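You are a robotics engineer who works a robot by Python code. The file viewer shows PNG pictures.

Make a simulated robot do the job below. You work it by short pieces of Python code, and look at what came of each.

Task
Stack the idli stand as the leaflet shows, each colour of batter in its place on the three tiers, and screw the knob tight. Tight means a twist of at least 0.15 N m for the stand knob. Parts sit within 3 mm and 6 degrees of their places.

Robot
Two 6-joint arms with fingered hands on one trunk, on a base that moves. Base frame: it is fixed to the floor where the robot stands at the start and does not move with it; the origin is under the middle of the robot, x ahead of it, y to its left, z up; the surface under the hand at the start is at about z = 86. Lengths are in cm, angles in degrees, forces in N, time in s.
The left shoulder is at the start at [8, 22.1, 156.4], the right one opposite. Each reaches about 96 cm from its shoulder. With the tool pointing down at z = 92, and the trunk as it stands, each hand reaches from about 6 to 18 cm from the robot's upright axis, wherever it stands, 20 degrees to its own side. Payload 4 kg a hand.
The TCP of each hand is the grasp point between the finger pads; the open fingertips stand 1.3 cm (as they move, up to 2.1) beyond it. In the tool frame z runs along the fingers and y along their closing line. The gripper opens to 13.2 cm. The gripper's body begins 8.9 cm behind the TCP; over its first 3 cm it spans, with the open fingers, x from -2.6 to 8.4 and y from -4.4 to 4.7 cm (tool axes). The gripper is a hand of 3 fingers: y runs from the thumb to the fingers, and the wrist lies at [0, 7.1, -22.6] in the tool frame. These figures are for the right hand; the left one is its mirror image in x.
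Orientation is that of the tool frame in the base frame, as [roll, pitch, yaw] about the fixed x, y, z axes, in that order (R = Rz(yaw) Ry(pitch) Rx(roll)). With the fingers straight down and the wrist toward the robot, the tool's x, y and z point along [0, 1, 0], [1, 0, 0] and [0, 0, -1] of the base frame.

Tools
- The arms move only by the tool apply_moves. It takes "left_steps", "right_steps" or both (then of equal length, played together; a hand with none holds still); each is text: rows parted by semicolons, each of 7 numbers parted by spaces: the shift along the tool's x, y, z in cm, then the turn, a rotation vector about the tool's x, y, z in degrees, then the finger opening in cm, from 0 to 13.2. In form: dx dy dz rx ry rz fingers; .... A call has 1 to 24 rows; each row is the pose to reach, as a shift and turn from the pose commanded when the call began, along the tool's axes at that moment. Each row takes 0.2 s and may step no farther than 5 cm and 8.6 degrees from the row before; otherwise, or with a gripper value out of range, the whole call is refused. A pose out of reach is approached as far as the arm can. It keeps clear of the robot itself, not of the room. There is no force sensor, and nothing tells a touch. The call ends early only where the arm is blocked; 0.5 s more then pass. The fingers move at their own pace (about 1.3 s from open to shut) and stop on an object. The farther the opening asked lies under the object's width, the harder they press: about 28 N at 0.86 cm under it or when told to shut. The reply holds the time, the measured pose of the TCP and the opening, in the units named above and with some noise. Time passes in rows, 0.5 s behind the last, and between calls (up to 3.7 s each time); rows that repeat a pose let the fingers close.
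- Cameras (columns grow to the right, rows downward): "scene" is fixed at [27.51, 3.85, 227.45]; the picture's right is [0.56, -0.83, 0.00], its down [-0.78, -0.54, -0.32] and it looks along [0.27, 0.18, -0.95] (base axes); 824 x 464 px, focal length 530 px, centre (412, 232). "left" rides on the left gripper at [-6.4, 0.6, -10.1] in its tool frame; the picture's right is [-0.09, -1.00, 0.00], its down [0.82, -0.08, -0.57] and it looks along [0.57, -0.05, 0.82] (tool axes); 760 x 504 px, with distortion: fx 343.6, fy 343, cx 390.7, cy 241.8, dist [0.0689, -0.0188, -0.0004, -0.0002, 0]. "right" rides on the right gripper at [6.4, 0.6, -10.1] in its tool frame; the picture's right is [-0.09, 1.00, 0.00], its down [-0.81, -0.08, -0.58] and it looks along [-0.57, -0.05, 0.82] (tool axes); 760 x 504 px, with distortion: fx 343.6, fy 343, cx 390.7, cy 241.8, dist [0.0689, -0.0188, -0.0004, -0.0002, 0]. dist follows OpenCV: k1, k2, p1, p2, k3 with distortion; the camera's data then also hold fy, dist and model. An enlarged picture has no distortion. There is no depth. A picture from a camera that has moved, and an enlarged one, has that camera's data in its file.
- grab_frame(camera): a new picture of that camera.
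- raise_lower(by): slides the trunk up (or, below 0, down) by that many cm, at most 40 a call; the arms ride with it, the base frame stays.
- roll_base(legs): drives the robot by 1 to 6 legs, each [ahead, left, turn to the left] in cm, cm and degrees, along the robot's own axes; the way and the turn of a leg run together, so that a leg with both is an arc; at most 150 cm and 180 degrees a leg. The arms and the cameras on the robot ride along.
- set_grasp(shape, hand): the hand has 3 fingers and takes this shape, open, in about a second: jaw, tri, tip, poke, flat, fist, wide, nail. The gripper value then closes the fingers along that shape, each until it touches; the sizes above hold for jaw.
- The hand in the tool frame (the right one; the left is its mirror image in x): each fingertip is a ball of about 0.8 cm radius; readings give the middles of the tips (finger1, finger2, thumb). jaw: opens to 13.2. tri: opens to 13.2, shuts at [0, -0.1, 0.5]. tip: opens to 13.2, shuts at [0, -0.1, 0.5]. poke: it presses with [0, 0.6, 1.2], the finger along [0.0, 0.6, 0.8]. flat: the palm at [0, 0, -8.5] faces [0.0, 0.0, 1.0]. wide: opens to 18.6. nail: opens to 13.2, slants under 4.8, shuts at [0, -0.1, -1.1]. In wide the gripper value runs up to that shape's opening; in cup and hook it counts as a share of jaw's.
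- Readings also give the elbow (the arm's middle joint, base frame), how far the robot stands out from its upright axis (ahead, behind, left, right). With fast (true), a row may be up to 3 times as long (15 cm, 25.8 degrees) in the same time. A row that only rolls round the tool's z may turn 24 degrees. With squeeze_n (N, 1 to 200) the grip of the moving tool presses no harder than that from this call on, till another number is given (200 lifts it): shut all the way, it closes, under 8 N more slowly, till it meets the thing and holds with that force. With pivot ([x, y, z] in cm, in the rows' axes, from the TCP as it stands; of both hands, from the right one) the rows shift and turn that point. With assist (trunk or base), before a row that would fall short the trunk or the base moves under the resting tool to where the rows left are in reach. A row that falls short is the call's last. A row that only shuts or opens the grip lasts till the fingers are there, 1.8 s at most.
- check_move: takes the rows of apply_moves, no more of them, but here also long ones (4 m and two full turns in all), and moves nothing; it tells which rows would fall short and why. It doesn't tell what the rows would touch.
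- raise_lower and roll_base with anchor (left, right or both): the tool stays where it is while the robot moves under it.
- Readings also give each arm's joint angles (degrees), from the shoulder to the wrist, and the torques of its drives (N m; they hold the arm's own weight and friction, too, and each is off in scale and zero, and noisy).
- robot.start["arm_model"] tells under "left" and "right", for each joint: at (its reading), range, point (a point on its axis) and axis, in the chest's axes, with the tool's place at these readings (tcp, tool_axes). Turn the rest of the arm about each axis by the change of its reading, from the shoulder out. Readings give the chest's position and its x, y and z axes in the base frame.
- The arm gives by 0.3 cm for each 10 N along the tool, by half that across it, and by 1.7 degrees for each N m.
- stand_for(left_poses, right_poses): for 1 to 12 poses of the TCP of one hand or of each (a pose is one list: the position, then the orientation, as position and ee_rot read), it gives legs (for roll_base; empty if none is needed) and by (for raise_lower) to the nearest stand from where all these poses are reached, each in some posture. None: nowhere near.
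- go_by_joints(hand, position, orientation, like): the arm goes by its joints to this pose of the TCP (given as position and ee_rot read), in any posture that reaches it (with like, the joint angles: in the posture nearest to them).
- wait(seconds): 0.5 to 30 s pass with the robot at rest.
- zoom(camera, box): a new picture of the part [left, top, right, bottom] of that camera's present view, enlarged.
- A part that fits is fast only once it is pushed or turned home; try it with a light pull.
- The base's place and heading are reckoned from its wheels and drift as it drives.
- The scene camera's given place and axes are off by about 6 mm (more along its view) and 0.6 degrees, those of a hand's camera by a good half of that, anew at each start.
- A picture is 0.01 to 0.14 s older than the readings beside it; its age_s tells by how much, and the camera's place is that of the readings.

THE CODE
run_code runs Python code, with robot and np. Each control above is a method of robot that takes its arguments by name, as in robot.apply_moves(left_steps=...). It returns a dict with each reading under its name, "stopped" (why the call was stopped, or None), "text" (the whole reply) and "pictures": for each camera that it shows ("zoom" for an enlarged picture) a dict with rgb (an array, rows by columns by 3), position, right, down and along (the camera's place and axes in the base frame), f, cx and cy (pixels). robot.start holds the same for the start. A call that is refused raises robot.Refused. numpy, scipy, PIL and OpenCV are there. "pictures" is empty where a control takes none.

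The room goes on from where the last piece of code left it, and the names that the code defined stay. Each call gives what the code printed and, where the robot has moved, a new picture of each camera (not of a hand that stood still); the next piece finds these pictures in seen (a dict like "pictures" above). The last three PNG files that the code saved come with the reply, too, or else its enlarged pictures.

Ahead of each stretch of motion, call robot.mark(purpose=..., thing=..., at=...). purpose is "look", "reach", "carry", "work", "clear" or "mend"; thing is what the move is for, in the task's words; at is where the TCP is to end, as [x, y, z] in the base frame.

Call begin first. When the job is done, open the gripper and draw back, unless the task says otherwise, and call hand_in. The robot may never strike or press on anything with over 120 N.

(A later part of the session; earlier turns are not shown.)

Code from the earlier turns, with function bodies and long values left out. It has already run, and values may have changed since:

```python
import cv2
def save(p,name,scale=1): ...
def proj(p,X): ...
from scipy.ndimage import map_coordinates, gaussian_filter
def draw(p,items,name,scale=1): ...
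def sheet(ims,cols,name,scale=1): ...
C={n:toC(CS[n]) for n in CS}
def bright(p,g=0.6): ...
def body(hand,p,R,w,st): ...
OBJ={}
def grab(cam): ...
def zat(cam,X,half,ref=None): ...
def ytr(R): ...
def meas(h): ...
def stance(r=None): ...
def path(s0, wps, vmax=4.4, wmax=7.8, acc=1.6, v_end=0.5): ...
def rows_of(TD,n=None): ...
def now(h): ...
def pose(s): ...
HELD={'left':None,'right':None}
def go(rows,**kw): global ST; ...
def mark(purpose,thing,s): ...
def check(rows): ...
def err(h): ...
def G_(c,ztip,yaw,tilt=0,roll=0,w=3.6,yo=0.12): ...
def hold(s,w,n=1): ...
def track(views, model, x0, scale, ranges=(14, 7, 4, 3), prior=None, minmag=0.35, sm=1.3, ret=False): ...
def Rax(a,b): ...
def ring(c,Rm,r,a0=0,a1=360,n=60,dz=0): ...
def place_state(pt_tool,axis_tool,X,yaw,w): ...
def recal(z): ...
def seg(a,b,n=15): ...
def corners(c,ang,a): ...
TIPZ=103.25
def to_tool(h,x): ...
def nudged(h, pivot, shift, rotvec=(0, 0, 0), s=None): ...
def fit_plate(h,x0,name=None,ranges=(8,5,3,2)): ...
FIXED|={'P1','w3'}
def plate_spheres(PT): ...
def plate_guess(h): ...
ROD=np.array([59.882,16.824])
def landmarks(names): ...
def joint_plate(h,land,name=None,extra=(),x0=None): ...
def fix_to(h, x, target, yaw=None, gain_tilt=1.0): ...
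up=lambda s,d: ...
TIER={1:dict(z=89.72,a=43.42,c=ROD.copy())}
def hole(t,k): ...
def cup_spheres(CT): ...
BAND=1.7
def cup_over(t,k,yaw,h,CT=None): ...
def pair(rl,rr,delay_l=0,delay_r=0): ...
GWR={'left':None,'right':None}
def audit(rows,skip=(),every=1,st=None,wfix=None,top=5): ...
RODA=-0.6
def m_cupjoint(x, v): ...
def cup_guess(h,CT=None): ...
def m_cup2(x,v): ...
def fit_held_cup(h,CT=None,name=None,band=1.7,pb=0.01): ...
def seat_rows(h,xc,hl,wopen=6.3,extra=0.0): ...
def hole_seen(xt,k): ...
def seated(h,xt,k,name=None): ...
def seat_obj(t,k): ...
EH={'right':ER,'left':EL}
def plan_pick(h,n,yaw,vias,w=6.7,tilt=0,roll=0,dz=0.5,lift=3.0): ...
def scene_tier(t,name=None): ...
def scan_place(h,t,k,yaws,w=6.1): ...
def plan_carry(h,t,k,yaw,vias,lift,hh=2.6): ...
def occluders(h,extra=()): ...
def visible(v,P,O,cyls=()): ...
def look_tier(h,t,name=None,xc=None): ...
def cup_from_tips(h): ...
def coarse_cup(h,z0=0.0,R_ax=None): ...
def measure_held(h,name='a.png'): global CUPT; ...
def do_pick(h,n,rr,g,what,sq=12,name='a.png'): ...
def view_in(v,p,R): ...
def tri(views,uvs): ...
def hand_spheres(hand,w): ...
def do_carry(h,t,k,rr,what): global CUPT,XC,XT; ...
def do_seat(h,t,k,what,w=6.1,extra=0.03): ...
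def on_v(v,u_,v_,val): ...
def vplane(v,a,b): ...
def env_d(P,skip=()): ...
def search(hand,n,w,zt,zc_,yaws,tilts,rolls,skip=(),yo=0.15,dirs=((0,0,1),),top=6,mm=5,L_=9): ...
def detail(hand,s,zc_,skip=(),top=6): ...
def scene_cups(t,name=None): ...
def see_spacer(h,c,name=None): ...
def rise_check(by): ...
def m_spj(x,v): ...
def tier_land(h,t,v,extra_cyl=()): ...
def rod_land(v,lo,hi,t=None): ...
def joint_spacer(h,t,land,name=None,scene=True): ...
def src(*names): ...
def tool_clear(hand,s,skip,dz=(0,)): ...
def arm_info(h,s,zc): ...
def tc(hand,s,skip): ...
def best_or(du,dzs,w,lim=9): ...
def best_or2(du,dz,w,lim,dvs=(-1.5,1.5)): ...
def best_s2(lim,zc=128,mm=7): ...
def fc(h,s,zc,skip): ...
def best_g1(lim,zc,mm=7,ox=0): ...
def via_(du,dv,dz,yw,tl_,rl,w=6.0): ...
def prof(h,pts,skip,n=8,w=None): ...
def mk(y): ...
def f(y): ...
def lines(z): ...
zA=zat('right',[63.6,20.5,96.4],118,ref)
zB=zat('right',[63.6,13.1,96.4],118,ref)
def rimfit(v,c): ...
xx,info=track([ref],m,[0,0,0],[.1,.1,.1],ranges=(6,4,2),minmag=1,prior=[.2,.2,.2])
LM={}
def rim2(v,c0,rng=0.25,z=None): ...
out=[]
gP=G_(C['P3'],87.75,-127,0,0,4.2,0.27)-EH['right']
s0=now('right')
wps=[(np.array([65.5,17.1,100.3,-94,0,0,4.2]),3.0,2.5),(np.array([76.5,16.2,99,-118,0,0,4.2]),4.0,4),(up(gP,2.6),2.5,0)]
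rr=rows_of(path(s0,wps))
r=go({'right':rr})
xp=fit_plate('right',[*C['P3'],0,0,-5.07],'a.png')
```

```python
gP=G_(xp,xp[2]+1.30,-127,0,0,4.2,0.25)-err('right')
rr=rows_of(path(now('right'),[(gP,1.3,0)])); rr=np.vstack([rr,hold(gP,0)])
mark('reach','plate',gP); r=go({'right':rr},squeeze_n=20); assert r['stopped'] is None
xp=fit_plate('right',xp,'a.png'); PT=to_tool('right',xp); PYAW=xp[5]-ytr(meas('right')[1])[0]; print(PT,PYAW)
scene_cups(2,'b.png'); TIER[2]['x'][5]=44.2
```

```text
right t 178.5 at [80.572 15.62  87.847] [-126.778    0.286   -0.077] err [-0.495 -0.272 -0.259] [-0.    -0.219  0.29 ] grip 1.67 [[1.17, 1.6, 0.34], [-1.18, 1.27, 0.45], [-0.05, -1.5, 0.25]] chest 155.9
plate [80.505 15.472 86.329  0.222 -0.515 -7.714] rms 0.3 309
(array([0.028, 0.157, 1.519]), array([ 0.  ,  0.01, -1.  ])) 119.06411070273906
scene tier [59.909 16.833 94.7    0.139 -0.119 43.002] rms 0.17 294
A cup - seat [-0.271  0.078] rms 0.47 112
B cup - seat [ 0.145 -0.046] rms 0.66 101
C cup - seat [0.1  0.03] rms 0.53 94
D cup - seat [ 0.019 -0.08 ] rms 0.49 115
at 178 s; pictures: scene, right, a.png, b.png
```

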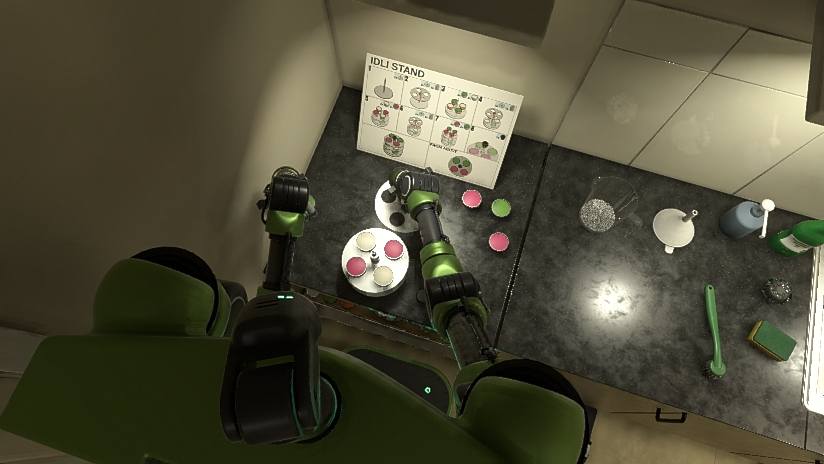

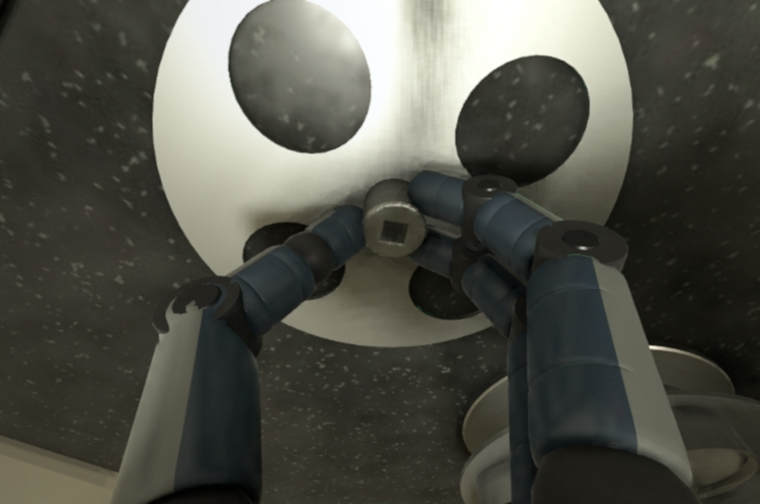

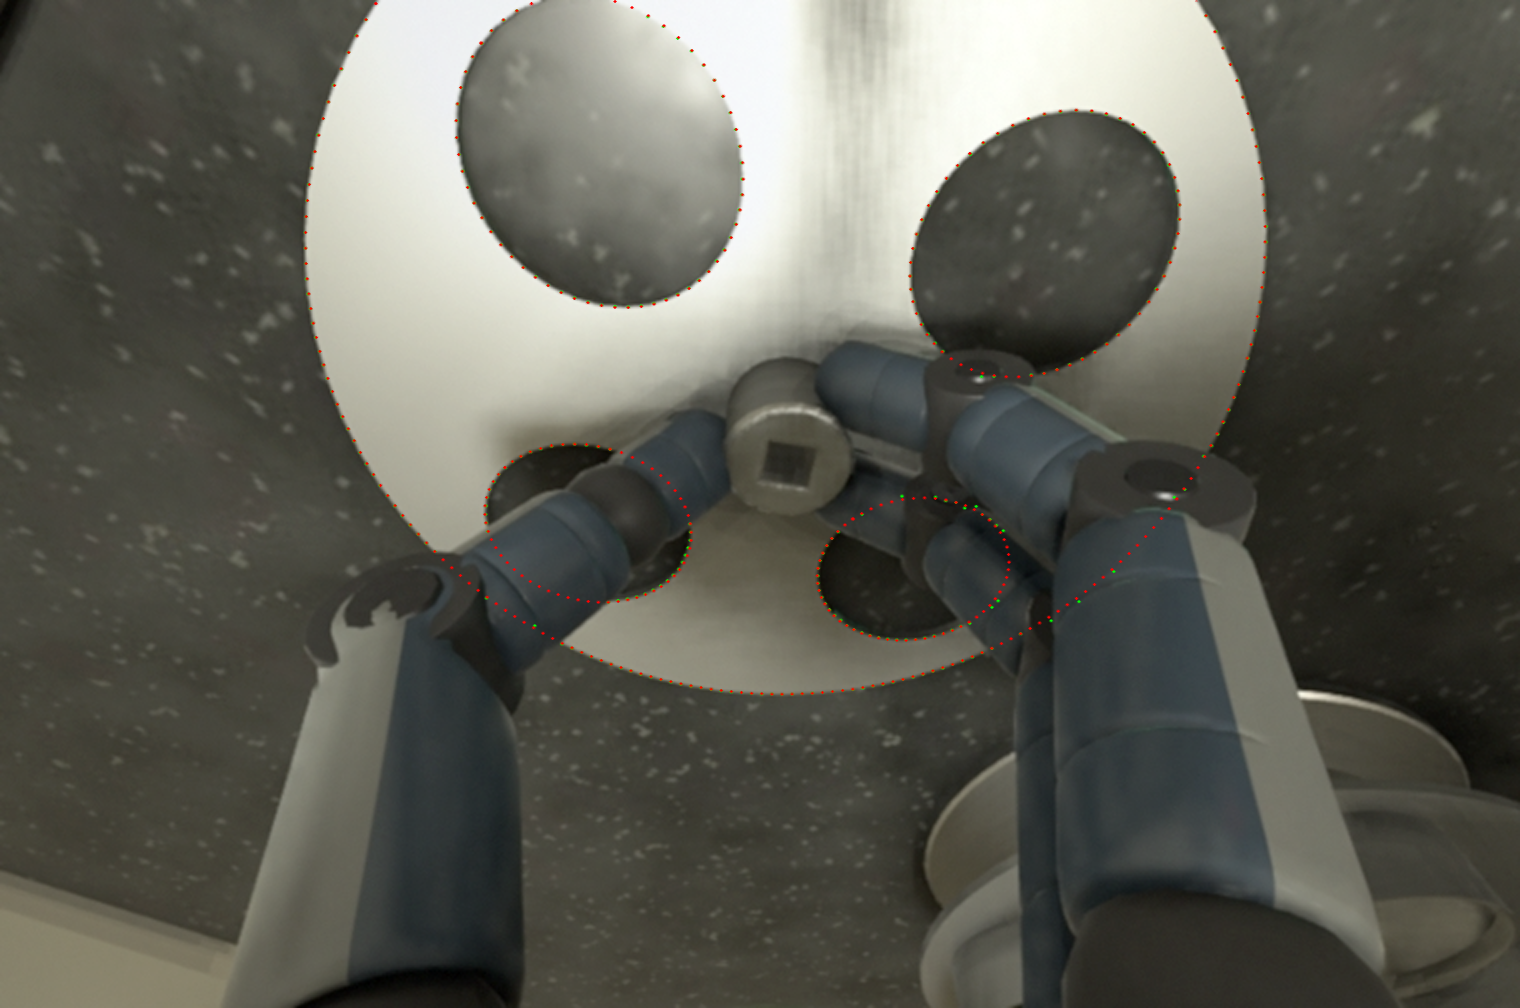

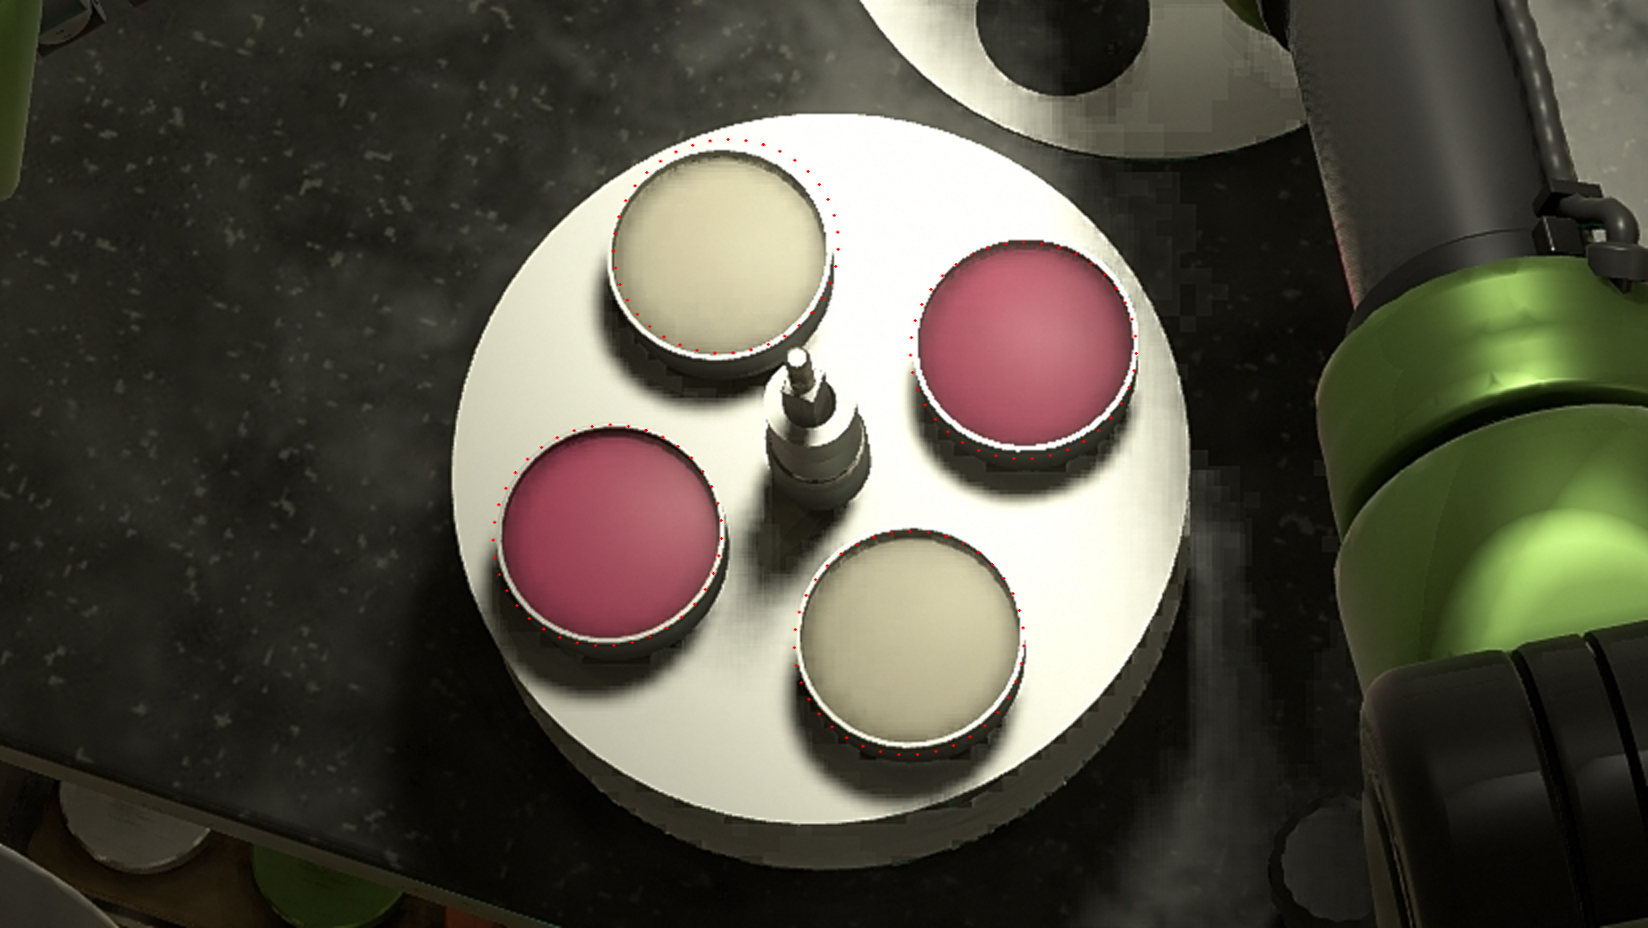

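```python
def inner_cups(t,ang,name=None,zr=None):
    xt=scene_tier(t); xt[5]=ang; res={}; ims=[]
    for k in 'ABCD':
        if f'c{t}{k}' not in OBJ: continue
        c0=hole_seen(xt,k)+BAND*Rax(xt[3],xt[4])[:,2]; v=zat('scene',c0,24); best=None
        for sg in (1,-1):
            m=lambda x,v:[(ring([x[0],x[1],c0[2]],np.eye(3),x[2],n=120),sg,1)]
            x,info=track([v],m,[c0[0],c0[1],2.5],[.1,.1,.1],ranges=(14,8,4,2),minmag=2,prior=[.5,.5,.05],sm=1.2)
            if x[2]<2.57 and (best is None or info['n']/max(info['rms'],0.3)>best[0]): best=(info['n']/max(info['rms'],0.3),x,info,m(x,v),sg)
        _,x,info,mm,sg=best; d=x[:2]-xt[:2]; res[k]=x[:2]
        print(k,sg,'off',x[:2]-c0[:2],'R',round(x[2],3),'rms',round(info['rms'],2),info['n'],'r',round(np.hypot(*d),3),'ang',round(np.degrees(np.arctan2(d[1],d[0]))%90,1))
        ims.append(cv2.resize(draw(v,[(proj(v,mm[0][0])[::2],(255,0,0))],None),(618,348)))
    if name: sheet(ims,2,name)
    return res
res2=inner_cups(2,44.3,'a.png')
```

```text
scene tier [59.908 16.834 94.7    0.122 -0.146 42.596] rms 0.17 294
A -1 off [-0.107  0.004] R 2.535 rms 0.12 123 r 5.216 ang 45.2
B -1 off [ 0.116 -0.089] R 2.535 rms 0.13 123 r 5.439 ang 44.5
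C -1 off [0.091 0.097] R 2.54 rms 0.12 123 r 5.168 ang 44.2
D -1 off [0.181 0.026] R 2.536 rms 0.13 123 r 5.189 ang 42.7
at 178 s; pictures: a.png
```

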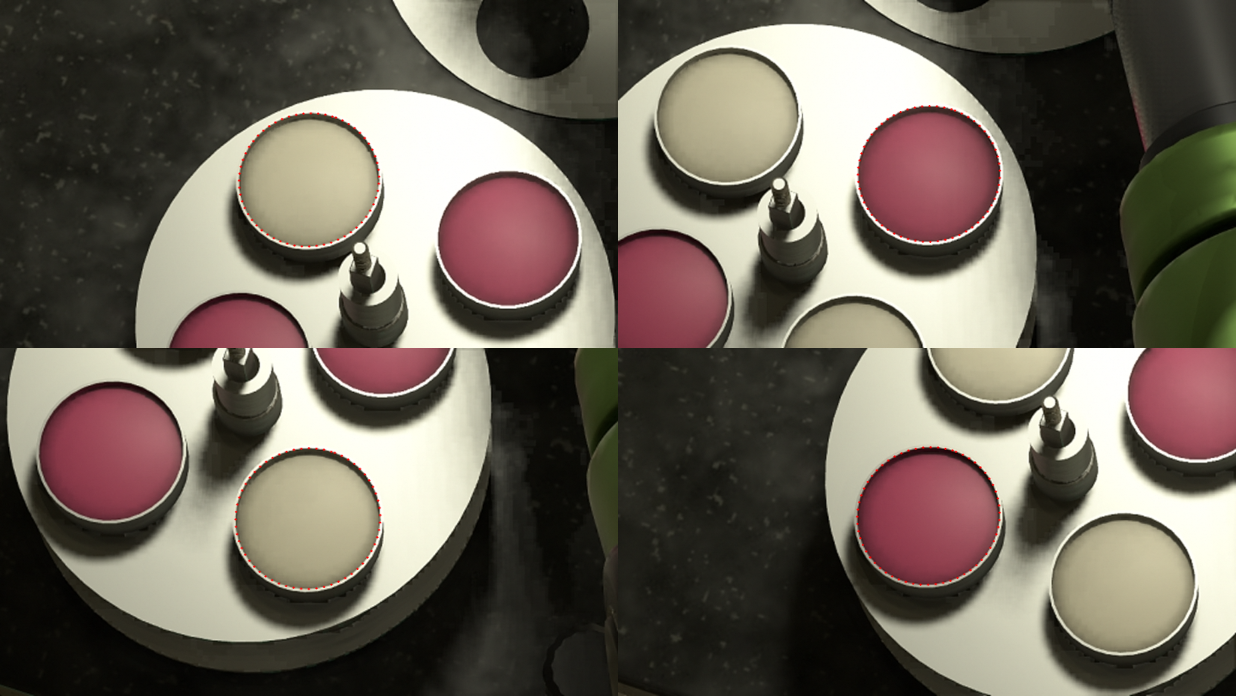

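```python
OBJ.pop('P3'); FIXED.add('P3'); PT=(PT[0],np.array([0,0.025,-1.])); HELD['right']=plate_spheres(PT); GWR['right']=1.67
yw=45+RODA-PYAW; hov=place_state(PT[0],PT[1],[*ROD,104.7],yw,0)-EH['right']; print(hov)
s0=now('right')
v1=up(s0,10)+[0,0,0,8,0,0,0]; v2=hov.copy(); v2[:4]=[73,16.4,107.8,-100]
wps=[(v1,3.0,4),(v2,3.8,5),(up(hov,1.3),3.2,2.5),(hov,1.2,0)]
rr=rows_of(path(s0,wps,acc=1.2)); audit({'right':rr+np.r_[EH['right'][:6],0]},skip=('table',),top=8); print(rr[:,:4]); check({'right':rr})
Po=body('left',*pose(now('left')),4.7,stance())[0]
print(min((np.linalg.norm((HELD['right'][:,:3]@pose(s)[1].T+pose(s)[0])[:,None]-Po[None,:,:3],axis=2)-Po[None,:,3]).min() for s in rr))
```

```text
[ 60.384  17.364 106.265 -74.664  -0.     -1.432   0.   ]
right 13 rows; joint margin (15.9, 0, array([-29.,  29.,   0.,  46.,  24., -41., 141.])) max step 8.0 
    [(2.01, 'rod', 'held', 12), (2.95, 'tier2', 'held', 3), (3.23, 'leaflet', 'held', 0), (3.26, 'tier1', 'held', 1), (4.13, 'base', 'held', 0), (4.39, 'c2B', 'held', 4), (4.86, 'c2A', 'held', 4), (5.13, 'sp3', 'held', 12)]
[[  81.067   15.892   89.365 -126.06 ]
 [  81.067   15.892   91.77  -124.137]
 [  81.052   15.893   94.71  -121.764]
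 [  80.456   15.931   97.793 -118.462]
 [  78.782   16.036  100.839 -113.677]
 [  76.414   16.185  103.697 -108.071]
 [  73.803   16.357  106.172 -102.092]
 [  70.995   16.557  107.448  -96.065]
 [  68.215   16.766  107.711  -90.391]
 [  65.453   16.977  107.659  -84.843]
 [  62.736   17.185  107.609  -79.388]
 [  60.791   17.333  107.191  -75.482]
 [  60.384   17.364  106.265  -74.664]]
every row is in reach
right fingertips at the last pose, as now bent (base frame): [[54.3, 32.6, 105.8], [52.1, 31.6, 105.6], [51.6, 34.6, 105.8]]
7.096661488115831
at 178 s; pictures: scene
```

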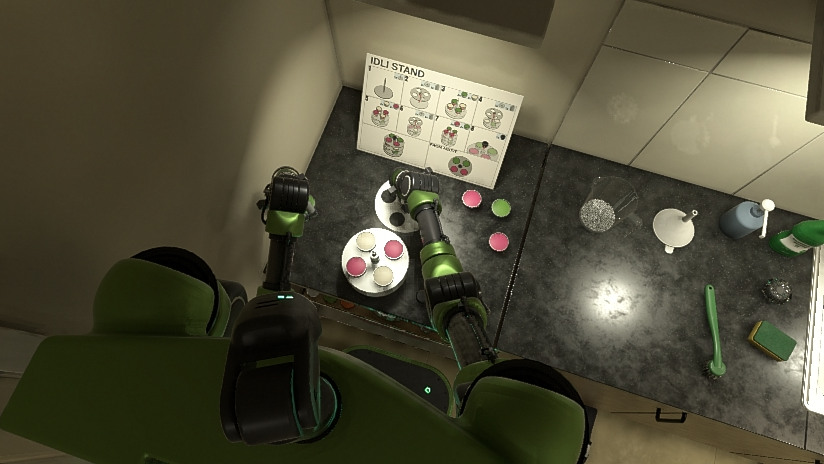

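```python
mark('carry','plate',hov); r=go({'right':rr}); assert r['stopped'] is None
xp=joint_plate('right',[],'a.png'); print(to_tool('right',xp))
```

```text
right t 181.5 at [ 59.743  17.18  106.088] [-74.913   0.192  -1.306] err [-0.641 -0.184 -0.177] [ 0.172 -0.152 -0.249] grip 1.69 [[1.17, 1.6, 0.34], [-1.18, 1.27, 0.45], [-0.05, -1.5, 0.25]] chest 155.74
plate [ 59.818  17.037 104.565   0.679  -0.289  43.115] rms 0.24 255
joint [ 59.862  16.976 104.616   0.721  -0.297  43.108   0.045  -0.06    0.05 ] rms 0.29 523 off rod [-0.02   0.152] sd [0.025 0.021 0.107]
(array([0.057, 0.195, 1.477]), array([-0.005,  0.034, -0.999]))
at 182 s; pictures: scene, right, a.png
```

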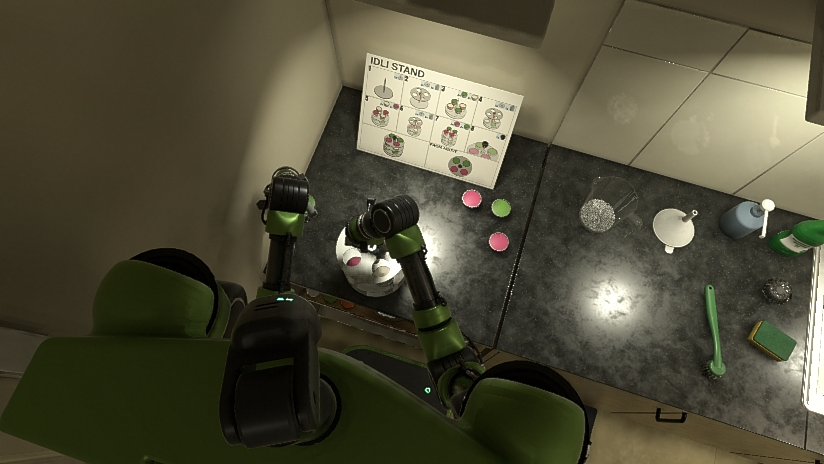

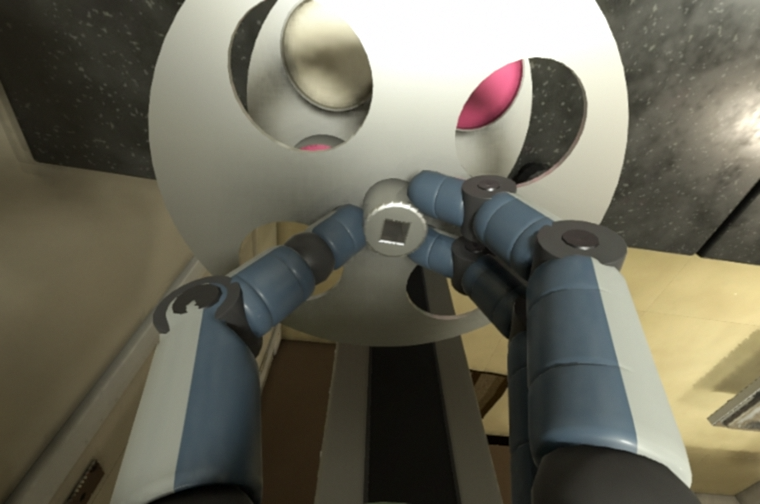

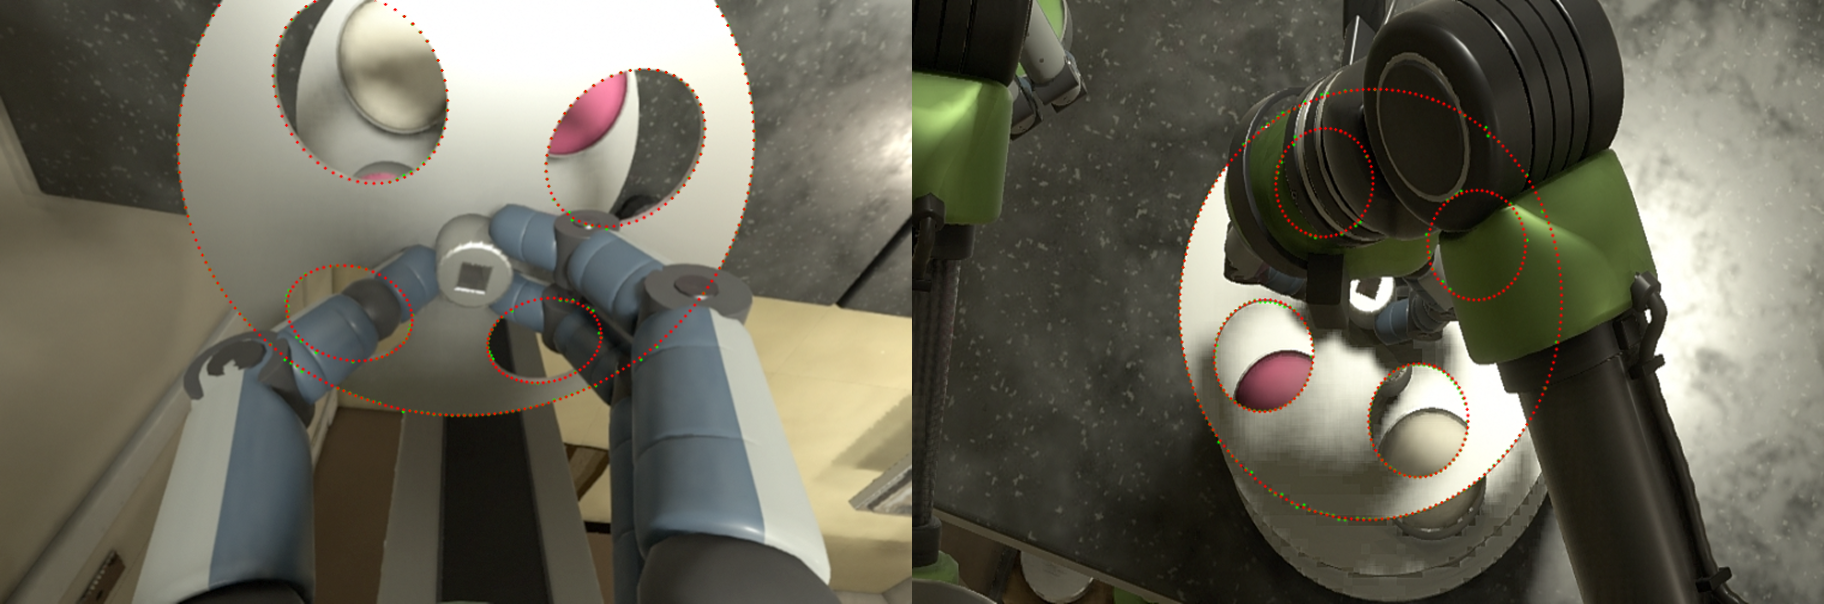

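```python
def through_holes(v,P,xp,mg=0.15):
    d=P-v['position']; Q=v['position']+d*((xp[2]-0.1-v['position'][2])/d[:,2])[:,None]; ok=np.zeros(len(P),bool)
    for k in 'ABCD': ok|=np.hypot(*(Q[:,:2]-hole_seen(xp,k)[:2]).T)<2.238-mg
    return ok
def joint_p3(x0,name=None):
    x0=fit_plate('right',x0); ref=grab('right'); xt=TIER[2]['x']; O=occluders('right'); ex=[]
    for k in 'AB':
        z=zat('right',hole_seen(x0,k),110,ref); P=ring(xt[:3],Rax(xt[3],xt[4]),8.69,n=500)
        cyls=[(hole(2,kk),2.8,94.7,96.4) for kk in 'ABCD']
        z['land']=[(P,visible(z,P,O,cyls)*through_holes(z,P,x0))]; z['noplate']=1; ex.append(z)
    return joint_plate('right',[],name,extra=ex,x0=x0)
xp=joint_p3(xp[:6],'a.png')
```

```text
plate [ 59.815  17.038 104.566   0.673  -0.322  43.12 ] rms 0.26 255
plate [ 59.812  17.038 104.567   0.664  -0.353  43.129] rms 0.28 262
joint [ 59.863  16.975 104.613   0.706  -0.295  43.093   0.046  -0.062   0.048] rms 0.22 697 off rod [-0.019  0.151] sd [0.007 0.005 0.012]
at 182 s; pictures: a.png
```

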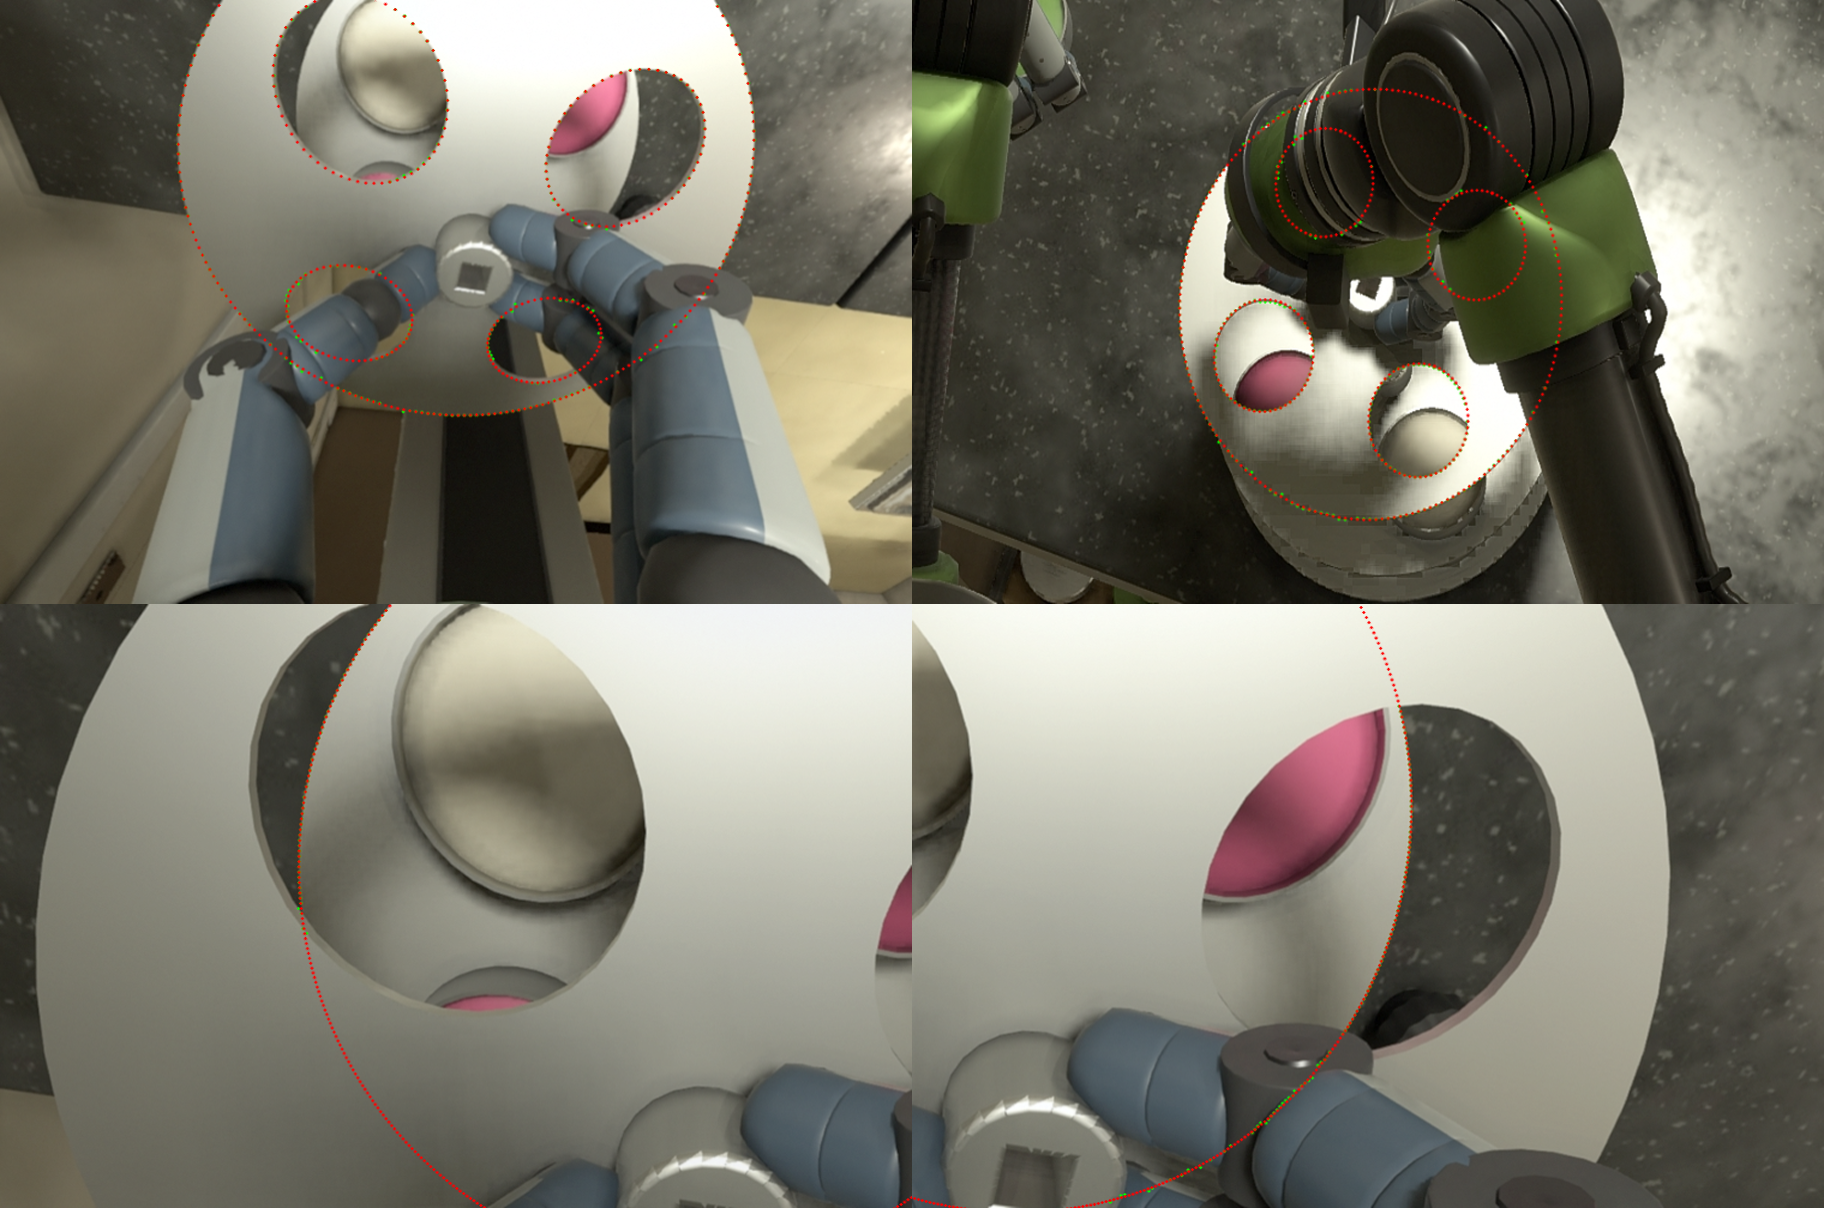

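```python
PT=to_tool('right',xp-np.r_[xp[6:9],0,0,0,0,0,0]); PYAW=xp[5]-ytr(meas('right')[1])[0]
a=fix_to('right',xp,[ROD[0]+0.005,ROD[1],103.9],45+RODA); b=up(a,-1.85)
rr=rows_of(path(now('right'),[(a,0.6,0),(b,0.6,0)],v_end=0.3))
mark('carry','plate',b); r=go({'right':rr}); assert r['stopped'] is None
xp=joint_p3(plate_guess('right'),'a.png')
```

```text
right t 183.0 at [ 59.86   16.863 103.682] [-73.399  -0.329  -2.005] err [-0.55  -0.366 -0.017] [ 0.066 -0.135 -0.039] grip 1.69 [[1.24, 1.57, 0.39], [-1.18, 1.27, 0.45], [-0.05, -1.5, 0.25]] chest 155.74
plate [ 59.93   16.706 102.166  -0.381   0.028  44.518] rms 0.24 257
plate [ 59.93   16.706 102.167  -0.377   0.03   44.524] rms 0.24 258
joint [ 59.978  16.803 102.278  -0.382   0.018  44.509   0.049   0.097   0.112] rms 0.24 634 off rod [ 0.096 -0.021] sd [0.008 0.006 0.017]
at 183 s; pictures: scene, right, a.png
```

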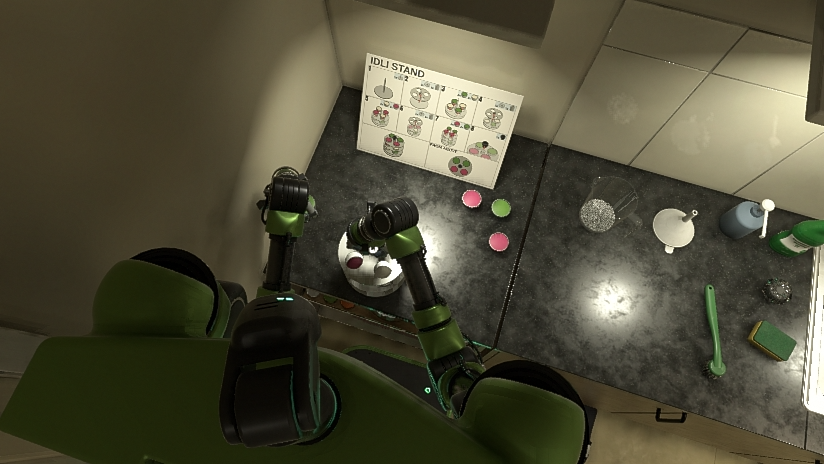

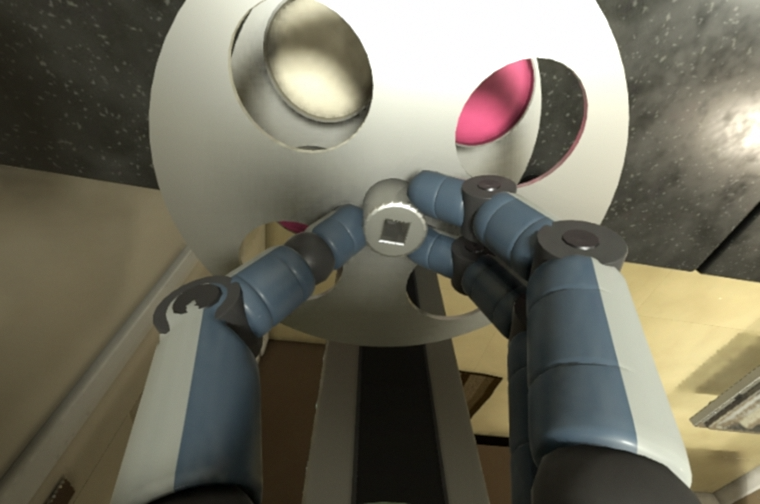

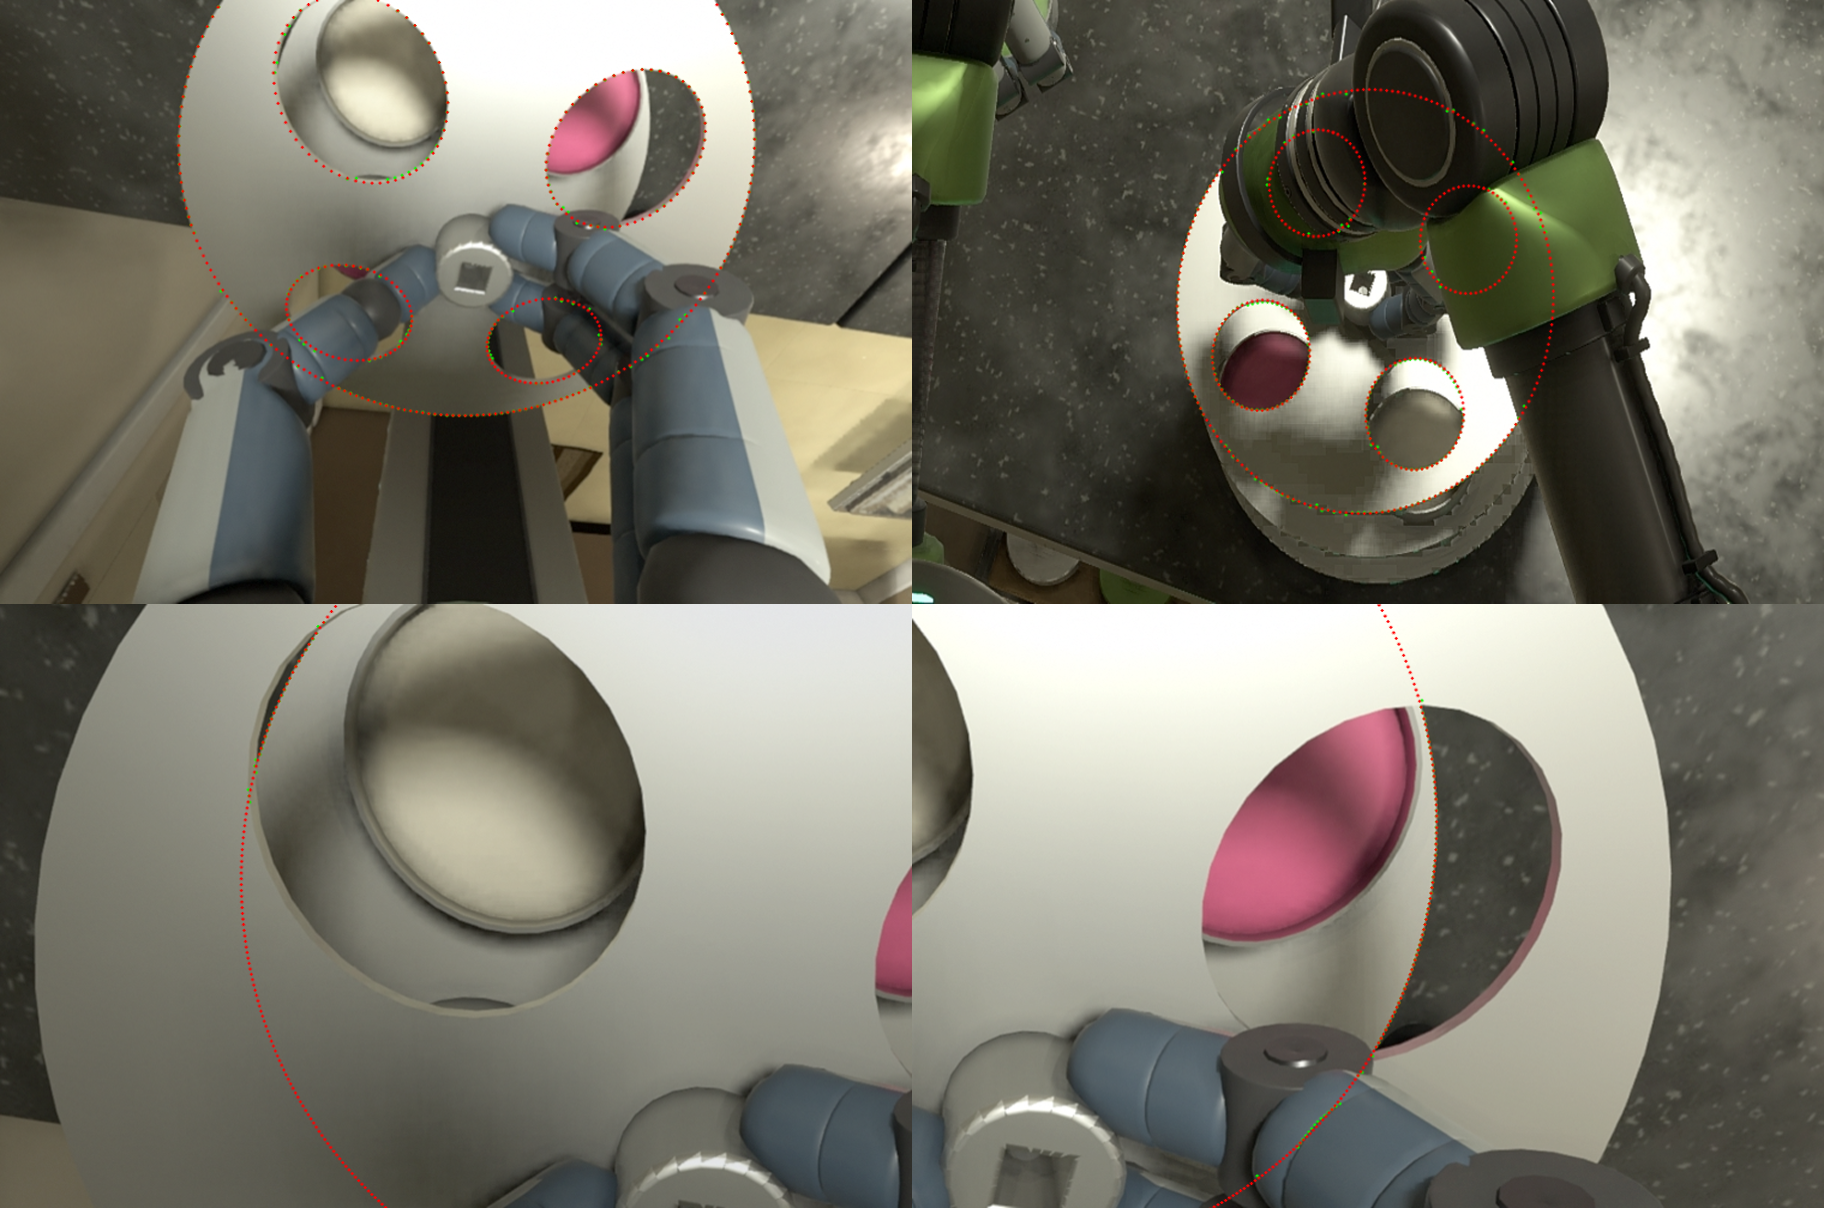

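```python
hubtop=xp[:3]+1.95*Rax(xp[3],xp[4])[:,2]
zs=zat('scene',hubtop,12); zl=grab('left'); zr=zat('right',hubtop-xp[6:9],42)
K=np.array(corners(hubtop,xp[5]-45,0.445)); sq=np.vstack([seg(K[i],K[(i+1)%4],8) for i in range(4)])
tip=ring([*ROD,TIPZ],np.eye(3),0.2,n=16)
i1=draw(bright(zs,1.2),[(proj(zs,sq),(255,0,0)),(proj(zs,tip),(0,255,0)),(proj(zs,ring(hubtop,np.eye(3),1.1,n=40)),(255,0,0))],None)
i2=draw(bright(zr,0.8),[(proj(zr,sq-xp[6:9]),(255,0,0)),(proj(zr,tip-xp[6:9]),(0,255,0))],None)
i3=draw(bright(zl,0.7),[(proj(zl,ring(xp[:3],Rax(xp[3],xp[4]),8.69,n=150)),(255,0,0)),(proj(zl,ring(TIER[2]['x'][:3],np.eye(3),8.69,n=150)),(0,255,0))],None)
sheet([cv2.resize(i1,(760,428)),cv2.resize(i2,(760,428))],2,'a.png'); save(i3,'b.png',1.6)
```

```text
at 183 s; pictures: a.png, b.png
```

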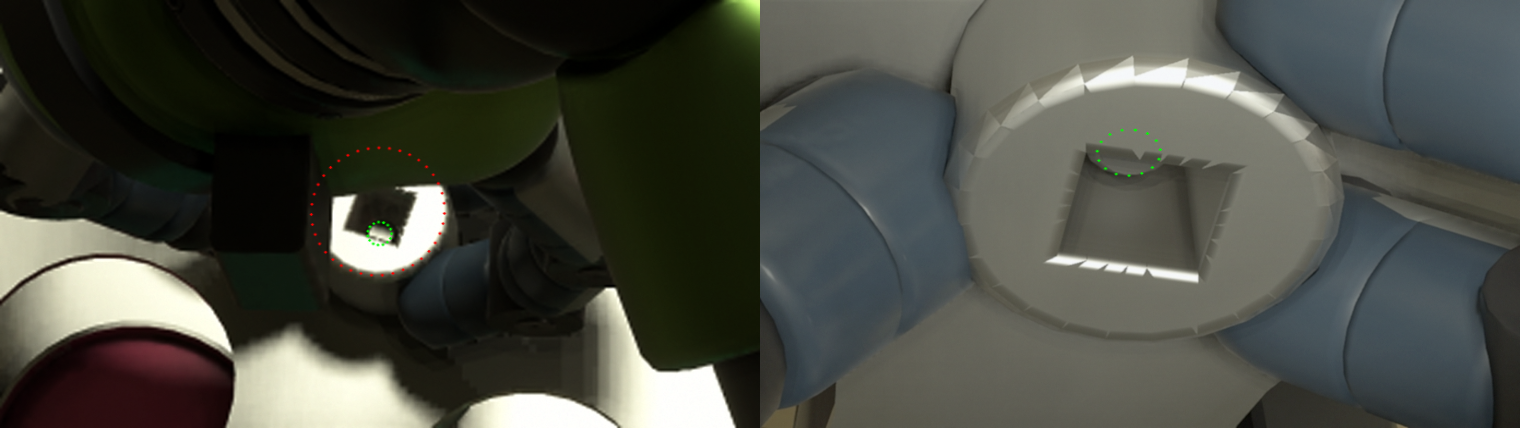

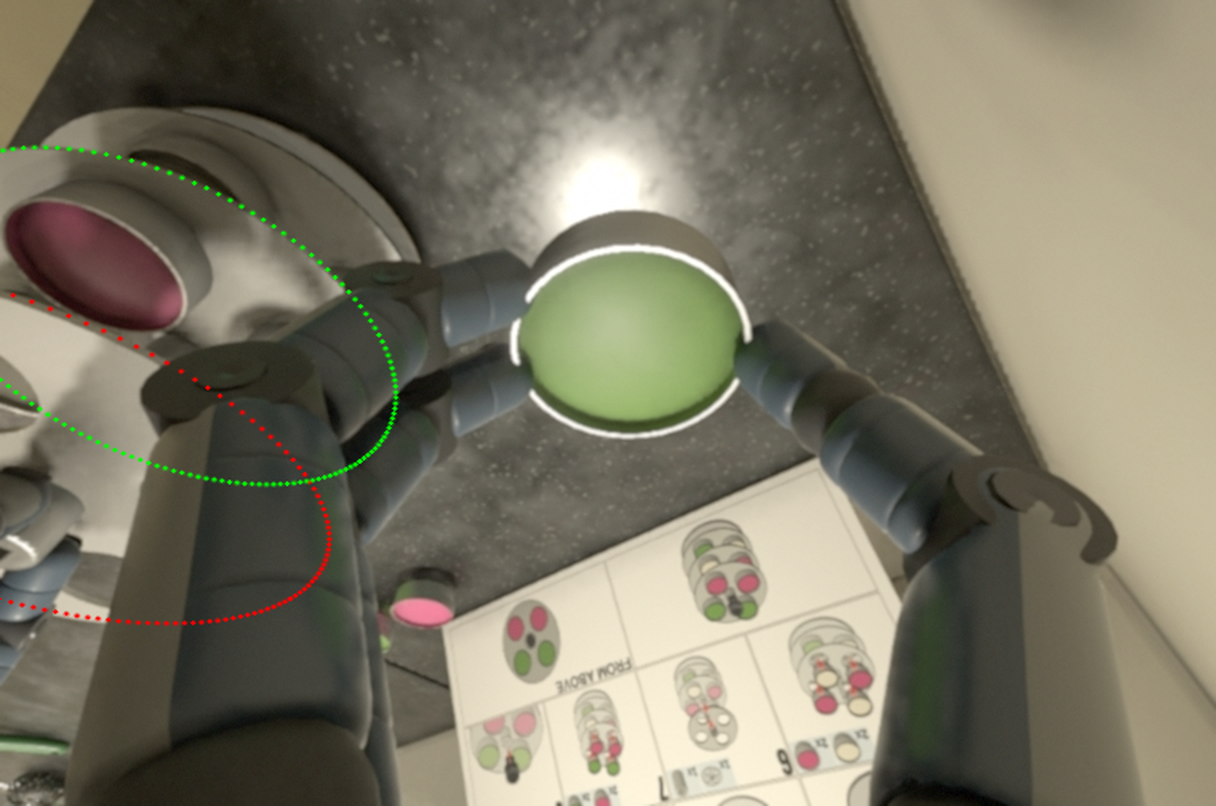

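```python
a=nudged('right',xp[:3]-xp[6:9]-err('right')[:3],[-0.085,0.02,-0.3],[0.3,0,-0.05]); b=up(a,-1.2)
rr=rows_of(path(now('right'),[(a,0.4,0),(b,0.35,0)],v_end=0.3))
mark('carry','plate',b); r=go({'right':rr}); assert r['stopped'] is None
xq=fit_plate('right',plate_guess('right'),'a.png'); print(to_tool('right',xq),PT)
```

```text
right t 184.3 at [ 59.811  16.942 102.136] [-73.392  -0.343  -1.507] err [-0.515 -0.299 -0.064] [0.239 0.02  0.014] grip 1.7 [[1.24, 1.57, 0.39], [-1.18, 1.27, 0.45], [-0.05, -1.5, 0.25]] chest 155.74
plate [ 59.891  16.799 100.629  -0.23   -0.431  44.389] rms 0.28 258
(array([0.045, 0.12 , 1.511]), array([-0.012,  0.02 , -1.   ])) (array([0.03 , 0.123, 1.525]), array([-0.005,  0.033, -0.999]))
at 184 s; pictures: scene, right, a.png
```

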